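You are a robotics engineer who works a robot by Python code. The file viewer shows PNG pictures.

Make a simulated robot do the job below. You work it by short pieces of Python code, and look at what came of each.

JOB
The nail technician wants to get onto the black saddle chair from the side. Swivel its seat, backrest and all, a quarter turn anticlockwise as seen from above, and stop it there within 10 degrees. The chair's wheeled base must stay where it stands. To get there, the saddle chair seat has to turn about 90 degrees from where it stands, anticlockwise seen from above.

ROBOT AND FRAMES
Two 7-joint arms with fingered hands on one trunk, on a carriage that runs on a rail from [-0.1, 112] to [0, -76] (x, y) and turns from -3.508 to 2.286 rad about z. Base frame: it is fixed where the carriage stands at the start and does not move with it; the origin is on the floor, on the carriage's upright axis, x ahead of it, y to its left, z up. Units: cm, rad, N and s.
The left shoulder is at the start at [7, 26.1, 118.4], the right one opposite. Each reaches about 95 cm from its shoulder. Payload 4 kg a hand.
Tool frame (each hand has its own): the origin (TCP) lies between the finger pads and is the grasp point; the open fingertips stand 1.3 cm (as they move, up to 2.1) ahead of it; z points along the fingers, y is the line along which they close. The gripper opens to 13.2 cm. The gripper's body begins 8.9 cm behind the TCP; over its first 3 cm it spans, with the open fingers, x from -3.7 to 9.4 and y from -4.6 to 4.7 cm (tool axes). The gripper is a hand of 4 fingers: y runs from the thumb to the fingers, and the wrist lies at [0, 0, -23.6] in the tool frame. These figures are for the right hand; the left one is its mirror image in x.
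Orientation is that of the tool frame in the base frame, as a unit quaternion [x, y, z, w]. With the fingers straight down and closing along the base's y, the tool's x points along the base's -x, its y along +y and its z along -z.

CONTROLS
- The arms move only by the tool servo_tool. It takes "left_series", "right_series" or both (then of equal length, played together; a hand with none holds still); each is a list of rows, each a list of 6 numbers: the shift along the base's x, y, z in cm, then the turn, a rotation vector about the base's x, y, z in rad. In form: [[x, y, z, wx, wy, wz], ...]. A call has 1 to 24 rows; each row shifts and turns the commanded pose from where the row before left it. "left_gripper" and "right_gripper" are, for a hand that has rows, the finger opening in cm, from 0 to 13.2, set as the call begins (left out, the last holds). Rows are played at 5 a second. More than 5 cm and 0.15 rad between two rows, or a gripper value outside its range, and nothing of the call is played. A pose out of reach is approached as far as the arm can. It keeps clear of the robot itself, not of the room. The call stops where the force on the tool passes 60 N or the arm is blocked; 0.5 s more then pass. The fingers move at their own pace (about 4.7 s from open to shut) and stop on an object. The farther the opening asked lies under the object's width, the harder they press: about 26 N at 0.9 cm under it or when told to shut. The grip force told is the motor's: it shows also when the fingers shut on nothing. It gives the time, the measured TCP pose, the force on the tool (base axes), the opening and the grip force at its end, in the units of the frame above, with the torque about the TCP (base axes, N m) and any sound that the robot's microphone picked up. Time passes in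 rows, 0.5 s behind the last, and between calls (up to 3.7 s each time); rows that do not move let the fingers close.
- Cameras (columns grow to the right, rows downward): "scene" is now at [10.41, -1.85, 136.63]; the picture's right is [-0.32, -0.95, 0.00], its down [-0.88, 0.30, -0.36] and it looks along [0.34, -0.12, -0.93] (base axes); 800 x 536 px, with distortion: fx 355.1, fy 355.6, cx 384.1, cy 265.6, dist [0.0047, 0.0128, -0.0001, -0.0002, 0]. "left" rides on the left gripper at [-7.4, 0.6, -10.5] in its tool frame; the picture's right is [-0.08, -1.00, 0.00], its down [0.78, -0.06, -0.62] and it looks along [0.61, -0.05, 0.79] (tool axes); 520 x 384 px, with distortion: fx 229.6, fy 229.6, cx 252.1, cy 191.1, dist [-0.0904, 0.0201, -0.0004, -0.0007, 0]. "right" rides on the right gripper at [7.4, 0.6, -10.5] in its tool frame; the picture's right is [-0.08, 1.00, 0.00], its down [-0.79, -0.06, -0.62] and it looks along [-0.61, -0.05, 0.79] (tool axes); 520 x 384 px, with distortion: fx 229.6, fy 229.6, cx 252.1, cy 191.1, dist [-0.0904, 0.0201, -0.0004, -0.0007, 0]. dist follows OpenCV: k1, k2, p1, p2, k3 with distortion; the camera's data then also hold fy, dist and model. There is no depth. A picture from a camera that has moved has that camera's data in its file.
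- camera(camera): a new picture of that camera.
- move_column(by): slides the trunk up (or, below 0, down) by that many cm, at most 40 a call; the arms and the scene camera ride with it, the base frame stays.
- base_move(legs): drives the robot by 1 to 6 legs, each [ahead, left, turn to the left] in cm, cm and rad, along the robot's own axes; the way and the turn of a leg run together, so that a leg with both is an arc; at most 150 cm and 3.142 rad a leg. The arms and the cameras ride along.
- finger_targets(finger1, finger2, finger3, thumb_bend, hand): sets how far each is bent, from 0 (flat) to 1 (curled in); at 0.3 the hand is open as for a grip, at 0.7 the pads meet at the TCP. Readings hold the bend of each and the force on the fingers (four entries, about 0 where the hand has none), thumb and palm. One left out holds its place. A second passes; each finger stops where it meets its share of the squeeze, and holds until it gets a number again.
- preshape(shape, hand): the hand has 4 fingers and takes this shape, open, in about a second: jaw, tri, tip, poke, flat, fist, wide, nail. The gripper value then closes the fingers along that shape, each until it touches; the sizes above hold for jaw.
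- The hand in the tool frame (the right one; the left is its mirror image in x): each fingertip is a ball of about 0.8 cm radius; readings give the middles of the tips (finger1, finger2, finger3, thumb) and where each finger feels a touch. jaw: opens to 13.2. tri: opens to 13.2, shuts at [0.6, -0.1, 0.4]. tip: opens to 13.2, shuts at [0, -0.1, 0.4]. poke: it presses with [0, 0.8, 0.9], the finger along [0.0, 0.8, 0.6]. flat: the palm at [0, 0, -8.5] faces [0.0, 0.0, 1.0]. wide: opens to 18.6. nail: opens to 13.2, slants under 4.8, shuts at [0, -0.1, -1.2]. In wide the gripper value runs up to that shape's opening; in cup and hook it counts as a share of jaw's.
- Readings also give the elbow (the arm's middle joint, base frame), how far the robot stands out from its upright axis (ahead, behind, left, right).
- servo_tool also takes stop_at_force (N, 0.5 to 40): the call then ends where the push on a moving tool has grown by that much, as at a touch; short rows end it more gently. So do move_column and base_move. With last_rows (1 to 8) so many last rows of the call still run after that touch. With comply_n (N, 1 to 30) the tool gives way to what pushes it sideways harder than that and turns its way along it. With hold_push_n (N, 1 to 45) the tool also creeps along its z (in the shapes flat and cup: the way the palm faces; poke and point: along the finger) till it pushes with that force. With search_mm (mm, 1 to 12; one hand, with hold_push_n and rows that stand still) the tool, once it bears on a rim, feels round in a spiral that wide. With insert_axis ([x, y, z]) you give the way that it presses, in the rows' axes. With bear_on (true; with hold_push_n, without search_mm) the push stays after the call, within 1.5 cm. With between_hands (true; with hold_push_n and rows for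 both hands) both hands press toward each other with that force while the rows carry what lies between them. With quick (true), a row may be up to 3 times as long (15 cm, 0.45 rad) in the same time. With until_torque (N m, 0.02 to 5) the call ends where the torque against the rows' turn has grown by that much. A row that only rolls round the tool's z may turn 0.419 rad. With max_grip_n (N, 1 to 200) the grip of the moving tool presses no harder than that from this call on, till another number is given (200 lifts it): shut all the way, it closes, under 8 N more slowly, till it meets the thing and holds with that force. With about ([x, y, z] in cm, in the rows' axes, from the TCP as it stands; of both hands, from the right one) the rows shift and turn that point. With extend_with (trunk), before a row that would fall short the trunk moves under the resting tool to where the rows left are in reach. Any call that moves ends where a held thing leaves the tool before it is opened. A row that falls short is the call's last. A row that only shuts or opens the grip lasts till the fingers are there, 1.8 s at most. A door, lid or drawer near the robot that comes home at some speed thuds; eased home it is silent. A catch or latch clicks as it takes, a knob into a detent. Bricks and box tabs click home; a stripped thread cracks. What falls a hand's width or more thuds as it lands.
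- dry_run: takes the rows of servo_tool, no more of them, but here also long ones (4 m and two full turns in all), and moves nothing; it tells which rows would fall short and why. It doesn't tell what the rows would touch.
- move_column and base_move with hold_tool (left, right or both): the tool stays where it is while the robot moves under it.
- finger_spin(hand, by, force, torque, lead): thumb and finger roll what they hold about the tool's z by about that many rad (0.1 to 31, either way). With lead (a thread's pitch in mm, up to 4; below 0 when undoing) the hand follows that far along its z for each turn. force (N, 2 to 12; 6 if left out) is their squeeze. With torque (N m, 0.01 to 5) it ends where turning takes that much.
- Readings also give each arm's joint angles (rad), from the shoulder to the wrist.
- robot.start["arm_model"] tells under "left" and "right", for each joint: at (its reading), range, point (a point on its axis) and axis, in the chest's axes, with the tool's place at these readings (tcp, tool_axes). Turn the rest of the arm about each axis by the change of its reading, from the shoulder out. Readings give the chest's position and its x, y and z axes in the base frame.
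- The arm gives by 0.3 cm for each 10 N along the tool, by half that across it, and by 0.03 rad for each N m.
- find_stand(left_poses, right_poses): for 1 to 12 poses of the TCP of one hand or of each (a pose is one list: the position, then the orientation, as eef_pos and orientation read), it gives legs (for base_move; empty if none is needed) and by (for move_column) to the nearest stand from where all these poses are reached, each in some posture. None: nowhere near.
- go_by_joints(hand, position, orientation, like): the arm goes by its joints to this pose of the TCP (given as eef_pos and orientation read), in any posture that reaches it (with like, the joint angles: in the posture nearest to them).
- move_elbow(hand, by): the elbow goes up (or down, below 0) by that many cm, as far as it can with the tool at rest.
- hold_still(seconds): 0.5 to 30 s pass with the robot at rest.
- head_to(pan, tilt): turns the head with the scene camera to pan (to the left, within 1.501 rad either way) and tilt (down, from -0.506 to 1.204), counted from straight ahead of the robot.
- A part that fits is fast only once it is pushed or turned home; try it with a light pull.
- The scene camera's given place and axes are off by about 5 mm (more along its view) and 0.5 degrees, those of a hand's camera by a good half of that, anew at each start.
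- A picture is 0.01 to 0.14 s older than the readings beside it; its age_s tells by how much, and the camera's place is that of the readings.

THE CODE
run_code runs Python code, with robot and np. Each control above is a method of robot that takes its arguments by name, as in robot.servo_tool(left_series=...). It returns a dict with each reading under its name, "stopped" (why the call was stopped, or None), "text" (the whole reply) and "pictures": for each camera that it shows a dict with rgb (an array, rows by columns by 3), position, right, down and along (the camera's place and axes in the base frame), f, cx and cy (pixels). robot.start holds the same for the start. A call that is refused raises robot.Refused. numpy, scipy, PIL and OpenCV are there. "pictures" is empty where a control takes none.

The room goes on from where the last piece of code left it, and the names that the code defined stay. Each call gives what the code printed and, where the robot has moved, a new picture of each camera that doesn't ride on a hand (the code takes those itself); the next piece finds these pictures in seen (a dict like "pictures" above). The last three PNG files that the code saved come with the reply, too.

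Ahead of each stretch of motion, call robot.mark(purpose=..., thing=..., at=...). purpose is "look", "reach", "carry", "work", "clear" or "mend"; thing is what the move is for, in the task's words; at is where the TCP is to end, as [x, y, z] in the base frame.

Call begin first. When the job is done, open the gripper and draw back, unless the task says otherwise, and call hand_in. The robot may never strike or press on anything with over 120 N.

Request:
begin()

```text
The code runs in /workdir/runs/start0.
time_s: 0.0
left_eef_pos: [40.92, -0.19, 79.35]
left_orientation: [0.0, 1.0, 0.001, 0.0]
left_wrist_force: [-0.6, 0.4, -0.8]
left_moment: [0.02, 0.04, 0.02]
left_grip_width: 13.16
left_finger_force: 0.0
left_shape: jaw
left_bend: [0.3, 0.3, 0.3, 0.3]
left_finger forces: [0.0, 0.0, 0.1, 0.0, 0.0, 0.1]
left_fingertips: [[-2.22, 7.33, 0.57], [-0.01, 7.37, 0.57], [2.25, 7.46, 0.51], [0.0, -7.61, 0.36]]
left_joint angles: [1.054, 0.269, -1.389, 1.749, -2.056, 1.682, -0.162]
left_elbow: [39.33, 33.08, 100.5]
right_eef_pos: [37.1, -35.85, 70.14]
right_orientation: [-0.001, 1.0, 0.0, 0.0]
right_wrist_force: [0.0, 0.2, 1.3]
right_moment: [0.01, -0.04, 0.0]
right_grip_width: 13.19
right_finger_force: 0.0
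right_shape: jaw
right_bend: [0.3, 0.3, 0.3, 0.3]
right_finger forces: [0.0, 0.0, 0.0, 0.0, 0.0, 0.0]
right_fingertips: [[2.31, 7.37, 0.4], [0.02, 7.42, 0.5], [-2.31, 7.39, 0.49], [0.03, -7.46, 0.36]]
right_joint angles: [0.332, 1.175, -1.045, 2.283, 0.827, -1.361, -0.506]
right_elbow: [13.97, -59.19, 103.03]
trunk travel left (down, up): [-66.1, 27.9]
robot x, y, heading: [0.15, 0.23, -0.0]
stands out: [51.6, 21.8, 133.0, 97.0]
chest position: [0.02, -0.05, 118.16]
chest axes: [[1.0, 0.0, 0.0], [0.0, 1.0, 0.0], [0.0, 0.0, 1.0]]
head pan, tilt: [-0.328, 1.201]
at 0 s; pictures: scene
```

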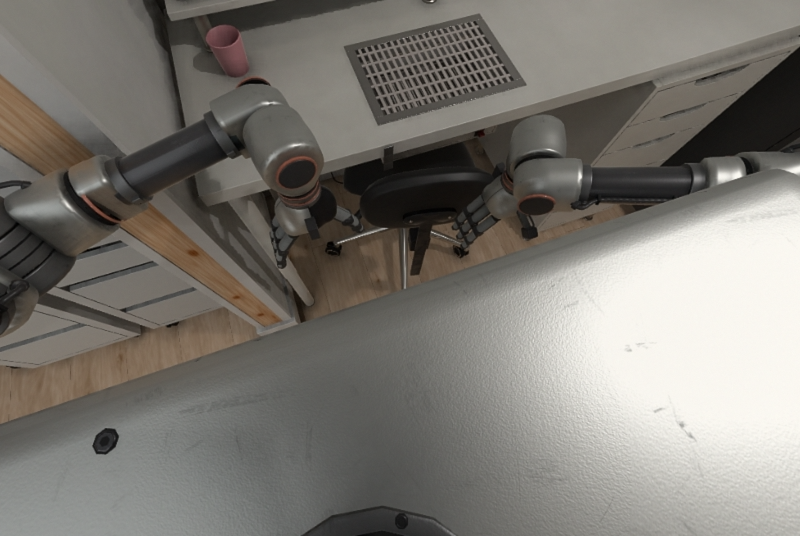

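```python
from PIL import Image
import cv2, json
def save(p,name,scale=1):
    im=Image.fromarray(p['rgb'])
    if scale!=1: im=im.resize((int(im.width*scale),int(im.height*scale)),Image.LANCZOS)
    im.save(name)
P0={}
for c in ['scene','left','right']:
    r=robot.camera(camera=c); P0[c]=r['pictures'][c]
    print(c,{k:v for k,v in P0[c].items() if k!='rgb'})
    save(P0[c],f'{c}0.png',2)
print(robot.start.keys())
print(robot.start['arm_model'])
```

```text
scene {'position': array([ 10.41,  -1.85, 136.63]), 'right': array([-0.3231, -0.9464,  0.    ]), 'down': array([-0.8821,  0.3011, -0.3624]), 'along': array([ 0.3429, -0.1171, -0.932 ]), 'f': 355.1, 'cx': 384.1, 'cy': 265.6, 'fy': 355.6, 'dist': array([ 0.0047,  0.0128, -0.0001, -0.0002,  0.    ]), 'model': 'radial', 'age_s': 0.037}
left {'position': array([48.35,  0.4 , 89.89]), 'right': array([ 0.0789, -0.9968, -0.    ]), 'down': array([-0.784 , -0.062 ,  0.6177]), 'along': array([-0.6158, -0.0488, -0.7864]), 'f': 229.6, 'cx': 252.1, 'cy': 191.1, 'fy': 229.6, 'dist': array([-0.0904,  0.0201, -0.0004, -0.0007,  0.    ]), 'model': 'radial', 'age_s': 0.034}
right {'position': array([ 29.68, -35.19,  80.76]), 'right': array([ 7.830e-02,  9.969e-01, -6.000e-04]), 'down': array([ 0.7857, -0.0613,  0.6155]), 'along': array([ 0.6136, -0.0486, -0.7881]), 'f': 229.6, 'cx': 252.1, 'cy': 191.1, 'fy': 229.6, 'dist': array([-0.0904,  0.0201, -0.0004, -0.0007,  0.    ]), 'model': 'radial', 'age_s': 0.016}
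dict_keys(['stopped', 'text', 'time_s', 'left_eef_pos', 'left_orientation', 'left_wrist_force', 'left_moment', 'left_grip_width', 'left_finger_force', 'left_shape', 'left_bend', 'left_finger forces', 'left_fingertips', 'left_joint angles', 'left_elbow', 'right_eef_pos', 'right_orientation', 'right_wrist_force', 'right_moment', 'right_grip_width', 'right_finger_force', 'right_shape', 'right_bend', 'right_finger forces', 'right_fingertips', 'right_joint angles', 'right_elbow', 'trunk travel left (down, up)', 'robot x, y, heading', 'stands out', 'chest position', 'chest axes', 'head pan, tilt', 'pictures', 'arm_model'])
{'left': {'at': [1.05505, 0.26826, -1.38963, 1.74882, -2.05565, 1.6832, -0.16319], 'range': [[-1.15192, 2.96706], [-0.40143, 2.56563], [-2.56563, 2.56563], [0.03491, 2.51327], [-2.86234, 2.86234], [-2.00713, 2.00713], [-3.00197, 3.00197]], 'point': [[7.0, 18.79, 0.0], [7.0, 26.1, 0.0], [16.38, 29.06, -5.32], [39.24, 33.01, -17.63], [43.72, 22.93, -17.9], [40.97, -0.15, -15.38], [40.97, -0.15, -20.88]], 'axis': [[0.0, -1.0, 0.0], [0.4932, 0.0, 0.8699], [-0.8388, -0.2651, 0.4756], [-0.4436, -0.1738, -0.8792], [-0.1621, 0.9804, -0.112], [0.9866, 0.1632, 0.0001], [-0.0001, -0.0002, 1.0]], 'slides': [False, False, False, False, False, False, False], 'tcp': [40.98, -0.15, -39.02], 'tool_axes': [[-1.0, -0.0008, -0.0001], [-0.0008, 1.0, 0.0002], [0.0001, 0.0002, -1.0]]}, 'right': {'at': [0.33214, 1.17426, -1.0451, 2.28219, 0.82729, -1.36066, -0.50649], 'range': [[-1.15192, 2.96706], [-0.40143, 2.56563], [-2.56563, 2.56563], [0.03491, 2.51327], [-2.86234, 2.86234], [-2.00713, 2.00713], [-3.00197, 3.00197]], 'point': [[7.0, -18.79, 0.0], [7.0, -26.1, 0.0], [8.41, -36.42, -4.08], [13.99, -59.43, -15.45], [20.81, -51.89, -19.74], [37.13, -35.81, -24.43], [37.12, -35.82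, -29.93]], 'axis': [[0.0, -1.0, 0.0], [-0.9453, 0.0, -0.3261], [0.1259, -0.9224, -0.3651], [0.6667, -0.1938, 0.7197], [0.4742, 0.8552, -0.209], [0.8745, -0.485, -0.0002], [-0.0004, -0.0003, -1.0]], 'slides': [False, False, False, False, False, False, False], 'tcp': [37.12, -35.82, -48.07], 'tool_axes': [[-1.0, -0.0002, 0.0004], [-0.0002, 1.0, -0.0003], [-0.0004, -0.0003, -1.0]]}}
at 0 s; pictures: scene0.png, left0.png, right0.png
```

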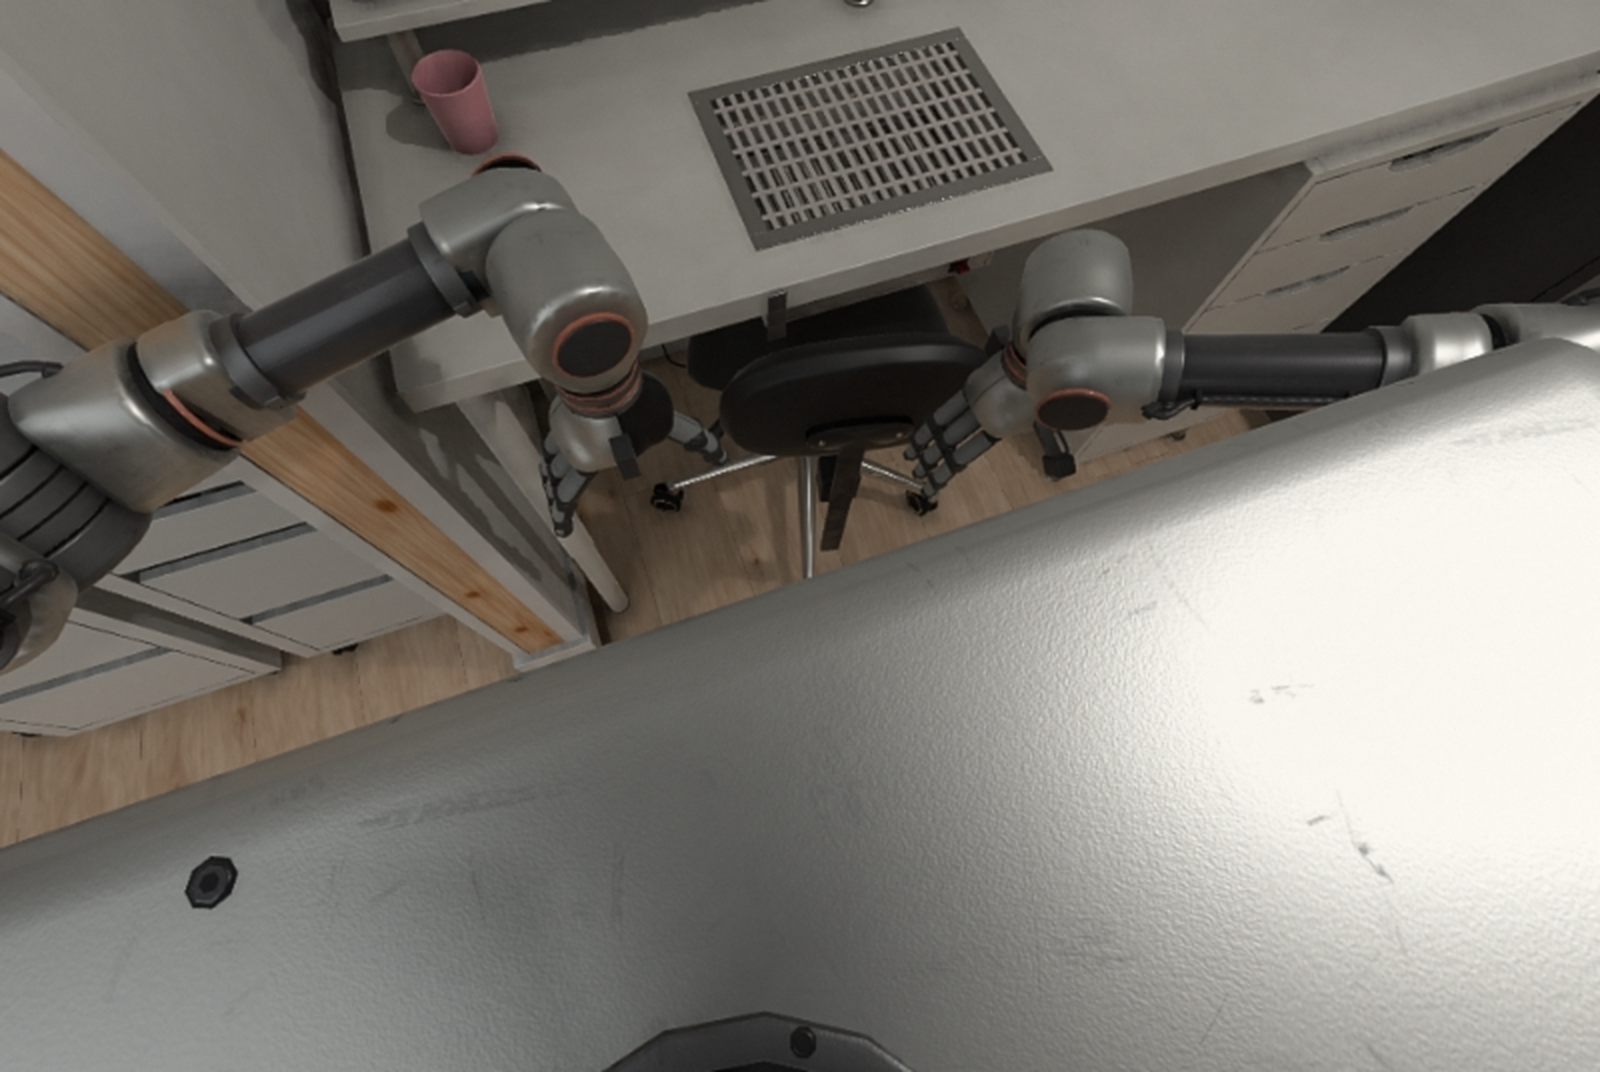

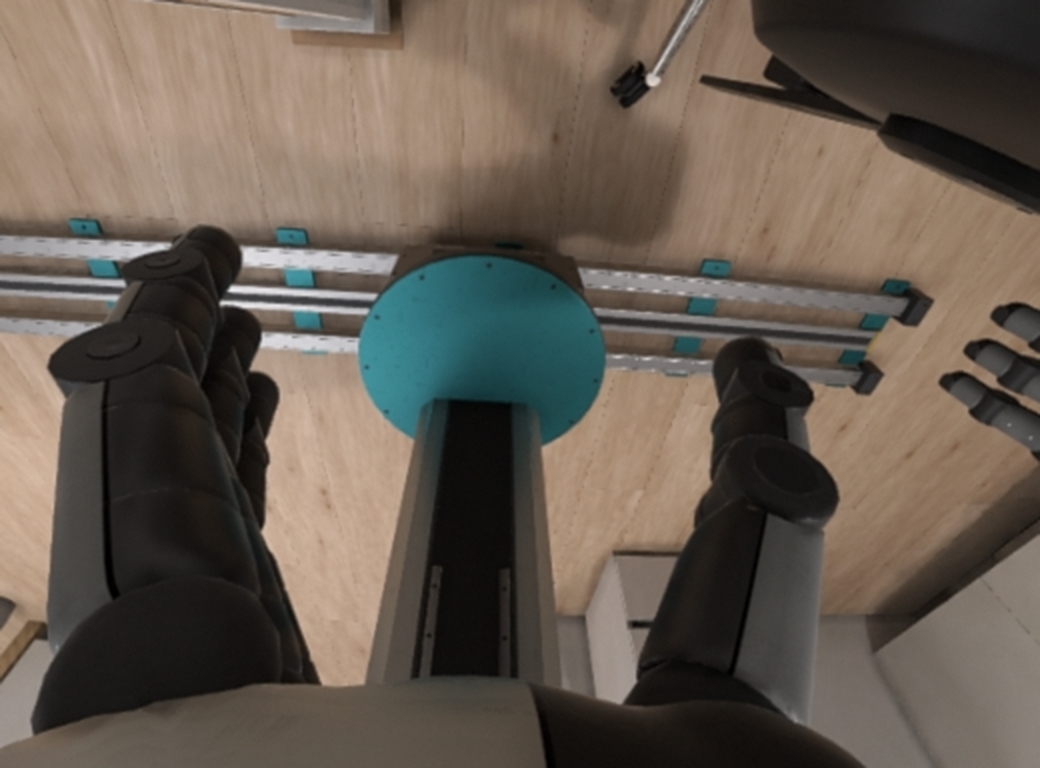

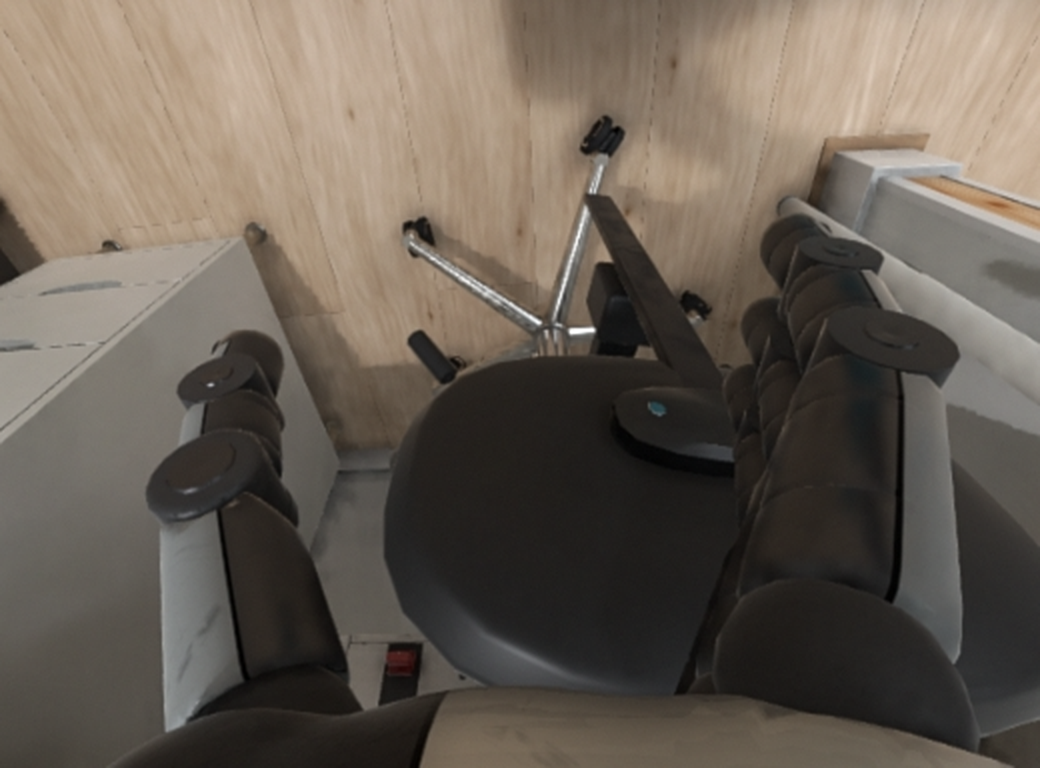

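```python
from PIL import ImageDraw
def crop(p,box,name,scale=4,gamma=1.0,grid=20):
    a=p['rgb'].astype(float)/255
    a=(a**gamma*255).astype(np.uint8)
    im=Image.fromarray(a).crop(box)
    im=im.resize((im.width*scale,im.height*scale),Image.BICUBIC)
    d=ImageDraw.Draw(im)
    if grid:
        for u in range((box[0]//grid+1)*grid,box[2],grid):
            x=(u-box[0]+0.5)*scale
            d.line([(x,0),(x,8)],fill=(255,255,0)); d.text((x+2,8),str(u),fill=(255,255,0))
            for v in range((box[1]//grid+1)*grid,box[3],grid):
                y=(v-box[1]+0.5)*scale
                d.point([(x,y),(x+1,y),(x,y+1),(x+1,y+1)],fill=(0,255,0))
        for v in range((box[1]//grid+1)*grid,box[3],grid):
            y=(v-box[1]+0.5)*scale
            d.line([(0,y),(8,y)],fill=(255,255,0)); d.text((10,y-5),str(v),fill=(255,255,0))
    im.save(name)
def K(p): return np.array([[p['f'],0,p['cx']],[0,p['fy'],p['cy']],[0,0,1.]])
def ray(p,u,v):
    n=cv2.undistortPointsIter(np.array([[[u,v]]],float),K(p),np.array(p['dist'],float),None,None,(3,100,1e-9))[0,0]
    d=p['right']*n[0]+p['down']*n[1]+p['along']
    return np.array(p['position'],float),d/np.linalg.norm(d)
def atz(p,u,v,z):
    o,d=ray(p,u,v); return o+d*(z-o[2])/d[2]
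def tri(*obs):
    A=np.zeros((3,3));b=np.zeros(3);R=[]
    for p,u,v in obs:
        o,d=ray(p,u,v);M=np.eye(3)-np.outer(d,d);A+=M;b+=M@o;R.append((o,M))
    X=np.linalg.solve(A,b)
    return X.round(2),[round(float(np.linalg.norm(M@(X-o))),2) for o,M in R]
def proj(p,X):
    X=np.atleast_2d(np.array(X,float))-p['position']
    c=np.stack([X@p['right'],X@p['down'],X@p['along']],1)
    uv,_=cv2.projectPoints(c,np.zeros(3),np.zeros(3),K(p),np.array(p['dist'],float))
    return uv[:,0]
crop(P0['scene'],(300,110,540,300),'a.png',6,0.55)
crop(P0['right'],(160,40,420,260),'b.png',5,0.6)
crop(P0['left'],(290,0,520,130),'c.png',6,0.6)
```

```text
at 0 s; pictures: a.png, b.png, c.png
```

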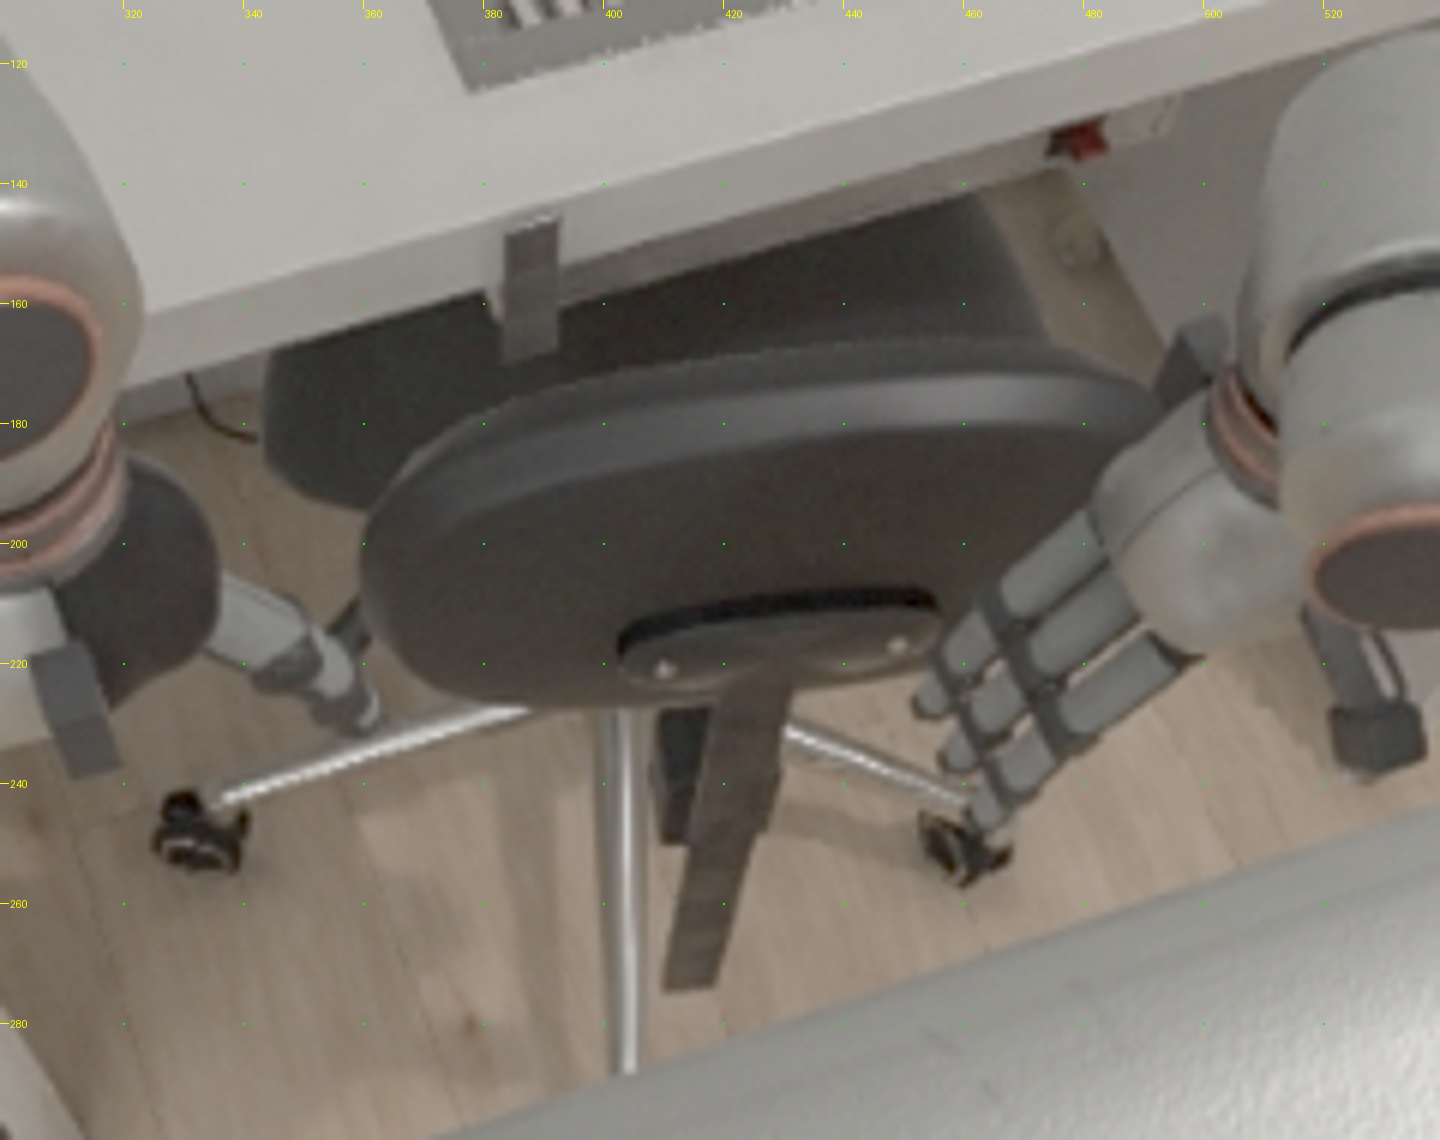

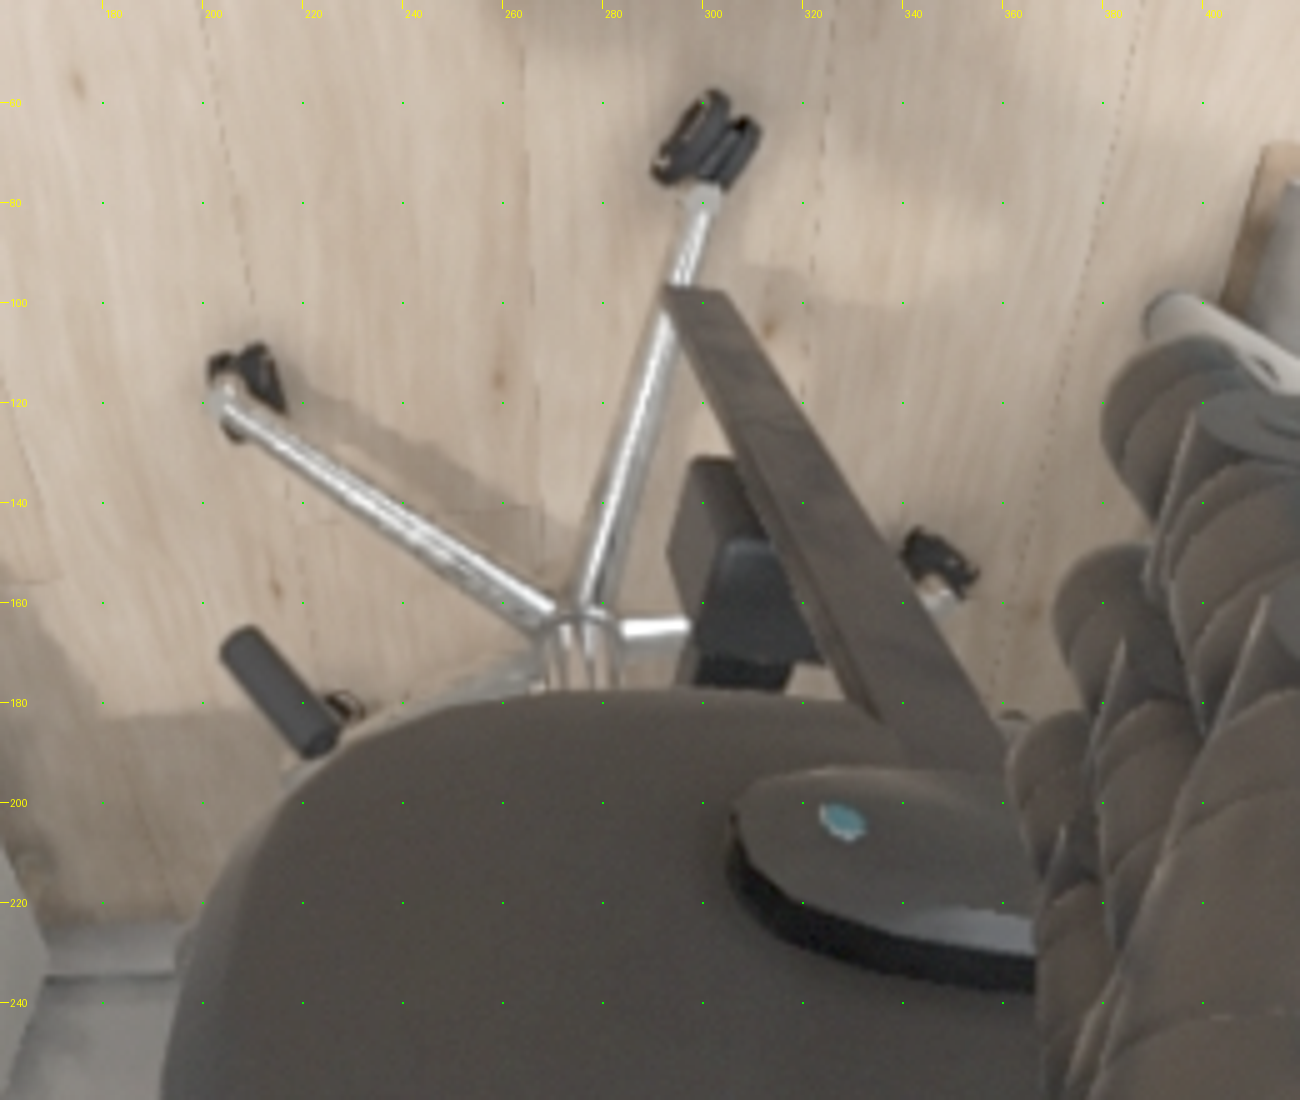

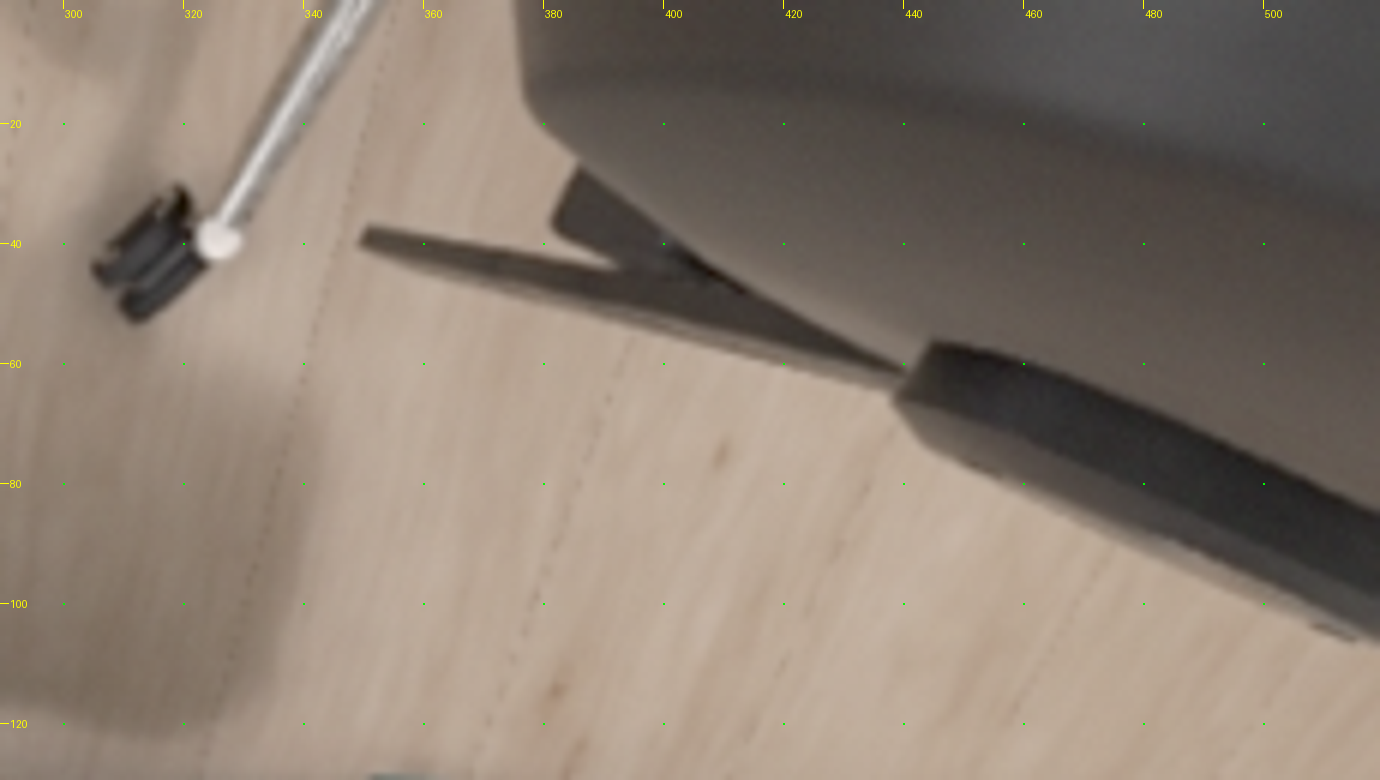

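```python
S,L,R=P0['scene'],P0['left'],P0['right']
print('A',tri((R,300.5,79),(L,326,39.5)))
print('B',tri((R,204,119),(S,462,245)))
print('C',tri((R,347,159),(S,334.5,243.5)))
print('bar end R',tri((R,292,97),(S,418.5,274)))
print('bar end L',tri((R,304,97.5),(S,410,274.7),(L,349.5,40)))
print('screw R',tri((R,328,203.6),(S,449,217),(L,512,105)))
print('screw L',tri((S,410,221),(L,454,78)))
for z in (6,8,10,12,14,16):
    print(z,atz(R,300.5,79,z).round(1),atz(R,204,119,z).round(1),atz(R,347,159,z).round(1),'hub',atz(R,275,167,z).round(1))
print('switch',tri((R,200,331),(S,479,133)))
crop(P0['right'],(0,150,520,384),'a.png',3,0.55)
crop(P0['scene'],(150,0,550,340),'b.png',4,0.7)
crop(P0['scene'],(430,0,800,280),'c.png',4,0.7)
```

```text
A (array([ 45.21, -22.32,   9.28]), [0.07, 0.07])
B (array([ 63.47, -58.37, -13.97]), [0.33, 0.33])
C (array([74.93, -2.53,  5.5 ]), [0.62, 0.62])
bar end R (array([ 46.33, -26.53,  21.55]), [0.33, 0.33])
bar end L (array([ 46.27, -23.79,  23.67]), [0.13, 0.56, 0.45])
screw R (array([ 43.64, -29.22,  65.18]), [0.21, 0.64, 0.45])
screw L (array([ 45.39, -20.22,  65.49]), [0.55, 0.55])
6 [ 45.9 -21.7   6. ] [ 56.1 -53.5   6. ] [75.3 -2.8  6. ] hub [ 76.9 -30.2   6. ]
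8 [ 45.4 -22.1   8. ] [ 55.4 -53.    8. ] [74.1 -3.7  8. ] hub [ 75.6 -30.3   8. ]
10 [ 45.  -22.4  10. ] [ 54.7 -52.5  10. ] [72.9 -4.5 10. ] hub [ 74.4 -30.4  10. ]
12 [ 44.6 -22.8  12. ] [ 54. -52.  12.] [71.7 -5.4 12. ] hub [ 73.1 -30.6  12. ]
14 [ 44.1 -23.1  14. ] [ 53.2 -51.5  14. ] [70.4 -6.3 14. ] hub [ 71.9 -30.7  14. ]
16 [ 43.7 -23.5  16. ] [ 52.5 -51.   16. ] [69.2 -7.1 16. ] hub [ 70.6 -30.8  16. ]
switch (array([ 59.97, -43.41,  69.38]), [0.78, 0.78])
at 0 s; pictures: a.png, b.png, c.png
```

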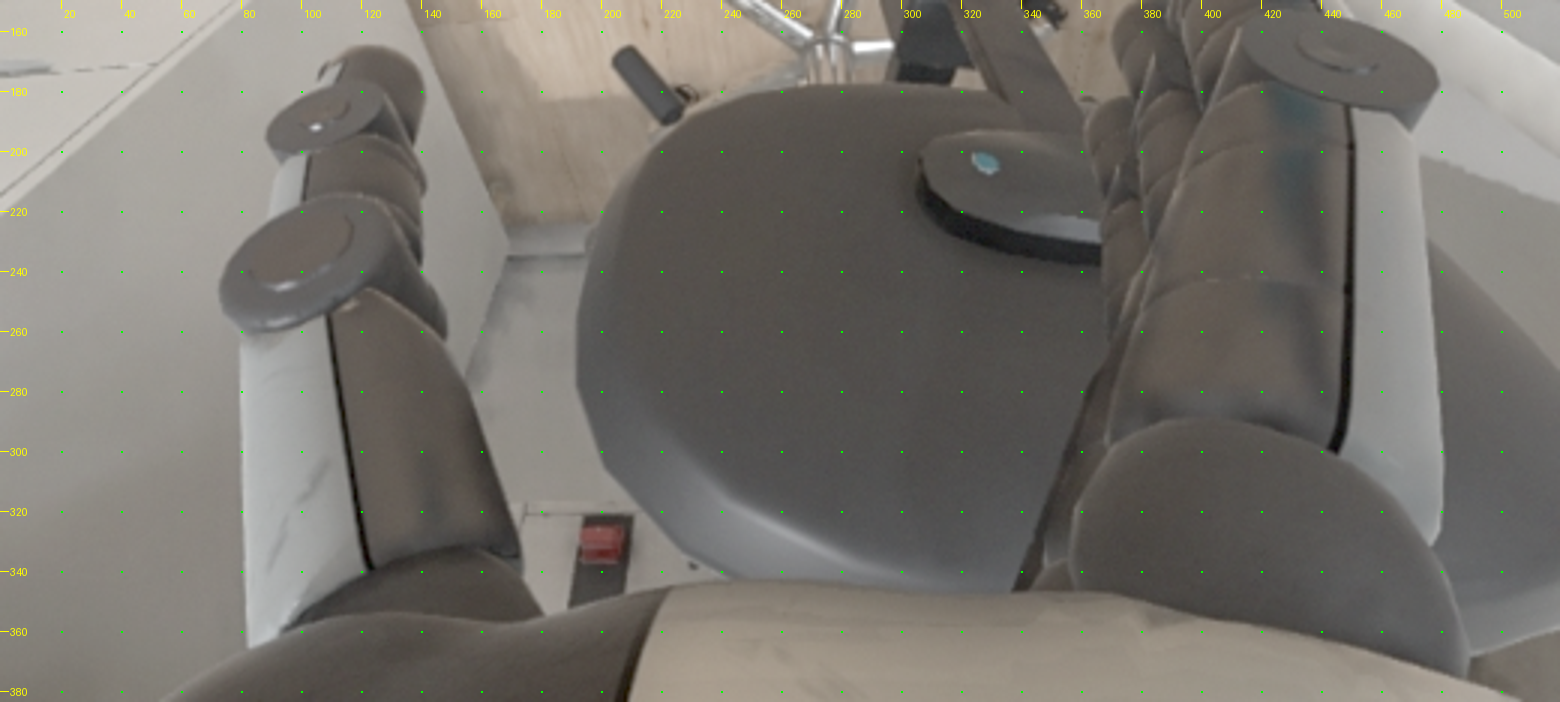

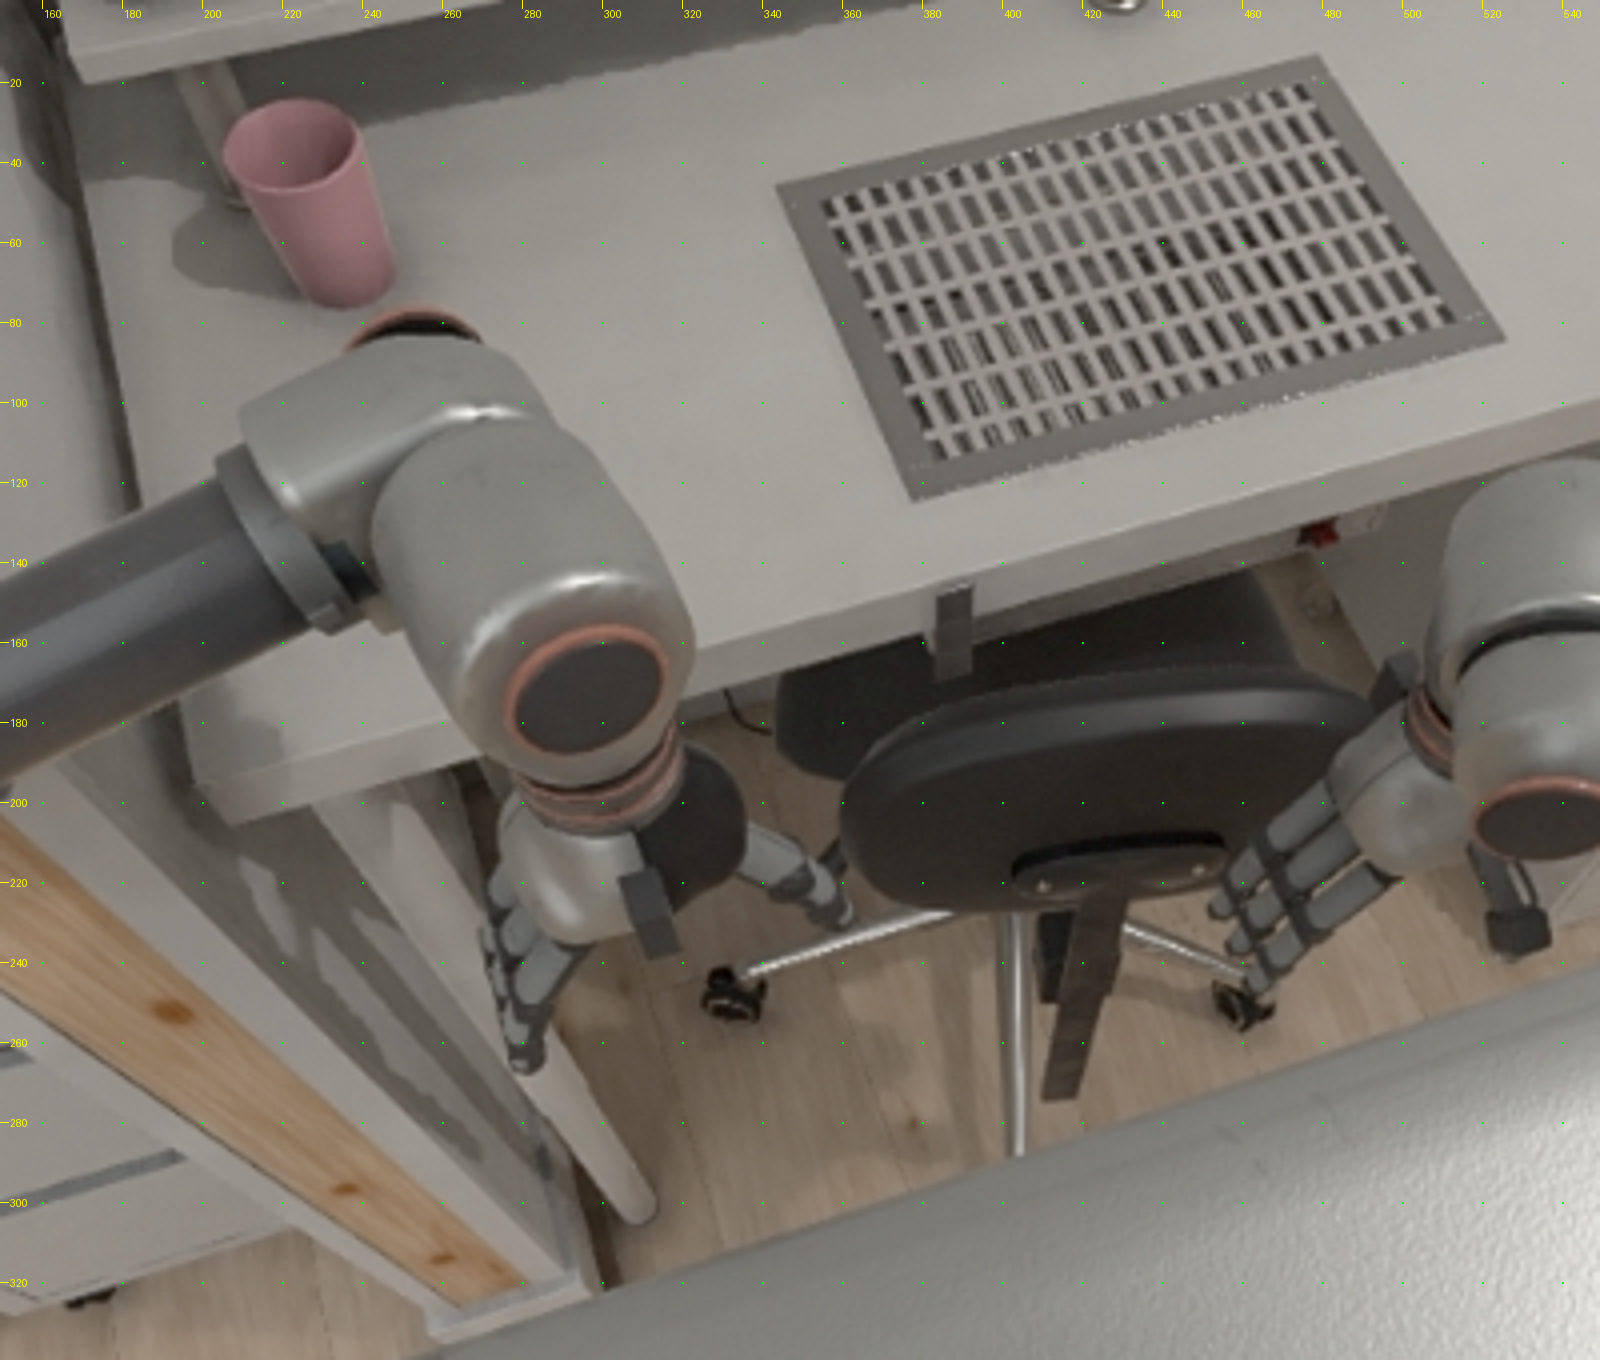

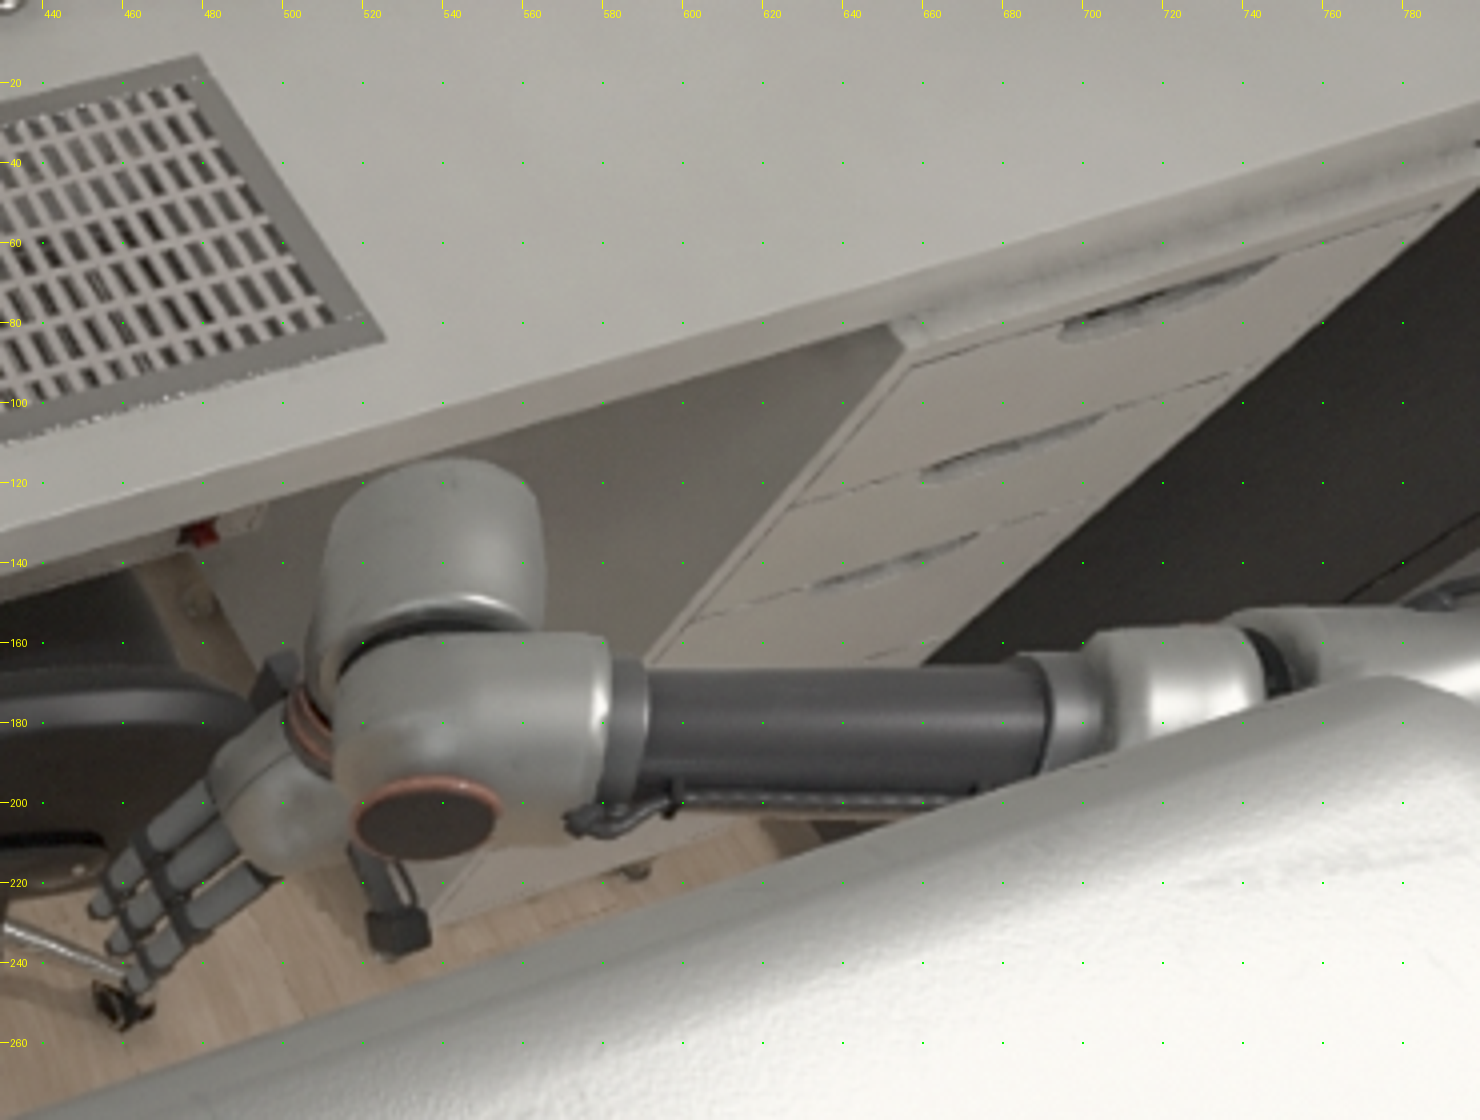

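```python
print('drawer bottom corner',tri((R,121,119),(S,537,230)))
for z in (0,2,4,6): print(z,atz(R,121,119,z).round(1),atz(S,537,230,z).round(1), 'back',atz(R,169,235,z).round(1))
for z in (70,72,74,76,78,80,82):
    print(z,'drawer top',atz(S,656,87,z).round(1),'edge top',atz(S,198,196,z).round(1),atz(S,330,160.5,z).round(1),atz(S,500,112,z).round(1),atz(S,780,31,z).round(1),'| bottom',atz(S,208,206,z).round(1),atz(S,330,171,z).round(1),atz(S,600,95,z).round(1))
print('leg foot',atz(S,308,300,0),atz(R,394,104,0))
crop(P0['right'],(360,40,520,240),'a.png',6,0.8)
crop(P0['right'],(0,80,200,260),'b.png',6,0.8)
crop(P0['left'],(0,0,520,384),'c.png',3,0.5)
```

```text
drawer bottom corner (array([  66.54, -108.38,  -35.84]), [0.17, 0.17])
0 [ 55.1 -85.8   0. ] [ 55.  -86.4   0. ] back [118.8 -86.7   0. ]
2 [ 54.5 -84.5   2. ] [ 54.3 -85.1   2. ] back [116.6 -85.5   2. ]
4 [ 53.9 -83.3   4. ] [ 53.7 -83.9   4. ] back [114.4 -84.2   4. ]
6 [ 53.2 -82.    6. ] [ 53.  -82.7   6. ] back [112.2 -82.9   6. ]
70 drawer top [ 57.9 -88.9  70. ] edge top [63.3 22.8 70. ] [63.1 -6.9 70. ] [ 63.5 -49.5  70. ] [  63.2 -127.7   70. ] | bottom [60.1 21.1 70. ] [60.4 -6.1 70. ] [ 60.2 -74.8  70. ]
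72 drawer top [ 56.5 -86.3  72. ] edge top [61.7 22.1 72. ] [61.5 -6.7 72. ] [ 61.9 -48.1  72. ] [  61.6 -123.9   72. ] | bottom [58.6 20.5 72. ] [58.9 -6.  72. ] [ 58.7 -72.7  72. ]
74 drawer top [ 55.  -83.7  74. ] edge top [60.1 21.3 74. ] [60.  -6.6 74. ] [ 60.3 -46.7  74. ] [  60.1 -120.1   74. ] | bottom [57.1 19.8 74. ] [57.4 -5.8 74. ] [ 57.3 -70.5  74. ]
76 drawer top [ 53.6 -81.   76. ] edge top [58.5 20.6 76. ] [58.4 -6.4 76. ] [ 58.7 -45.2  76. ] [  58.5 -116.3   76. ] | bottom [55.6 19.1 76. ] [55.9 -5.7 76. ] [ 55.8 -68.3  76. ]
78 drawer top [ 52.2 -78.4  78. ] edge top [57.  19.8 78. ] [56.8 -6.3 78. ] [ 57.1 -43.8  78. ] [  56.9 -112.6   78. ] | bottom [54.2 18.4 78. ] [54.4 -5.6 78. ] [ 54.3 -66.1  78. ]
80 drawer top [ 50.8 -75.8  80. ] edge top [55.4 19.1 80. ] [55.2 -6.1 80. ] [ 55.5 -42.4  80. ] [  55.3 -108.8   80. ] | bottom [52.7 17.7 80. ] [52.9 -5.4 80. ] [ 52.8 -63.9  80. ]
82 drawer top [ 49.3 -73.2  82. ] edge top [53.8 18.4 82. ] [53.6 -6.  82. ] [ 53.9 -40.9  82. ] [  53.7 -105.    82. ] | bottom [51.2 17.  82. ] [51.4 -5.3 82. ] [ 51.3 -61.7  82. ]
leg foot [56.5832035  14.36302337  0.        ] [57.20191766 13.44065151  0.        ]
at 0 s; pictures: a.png, b.png, c.png
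```

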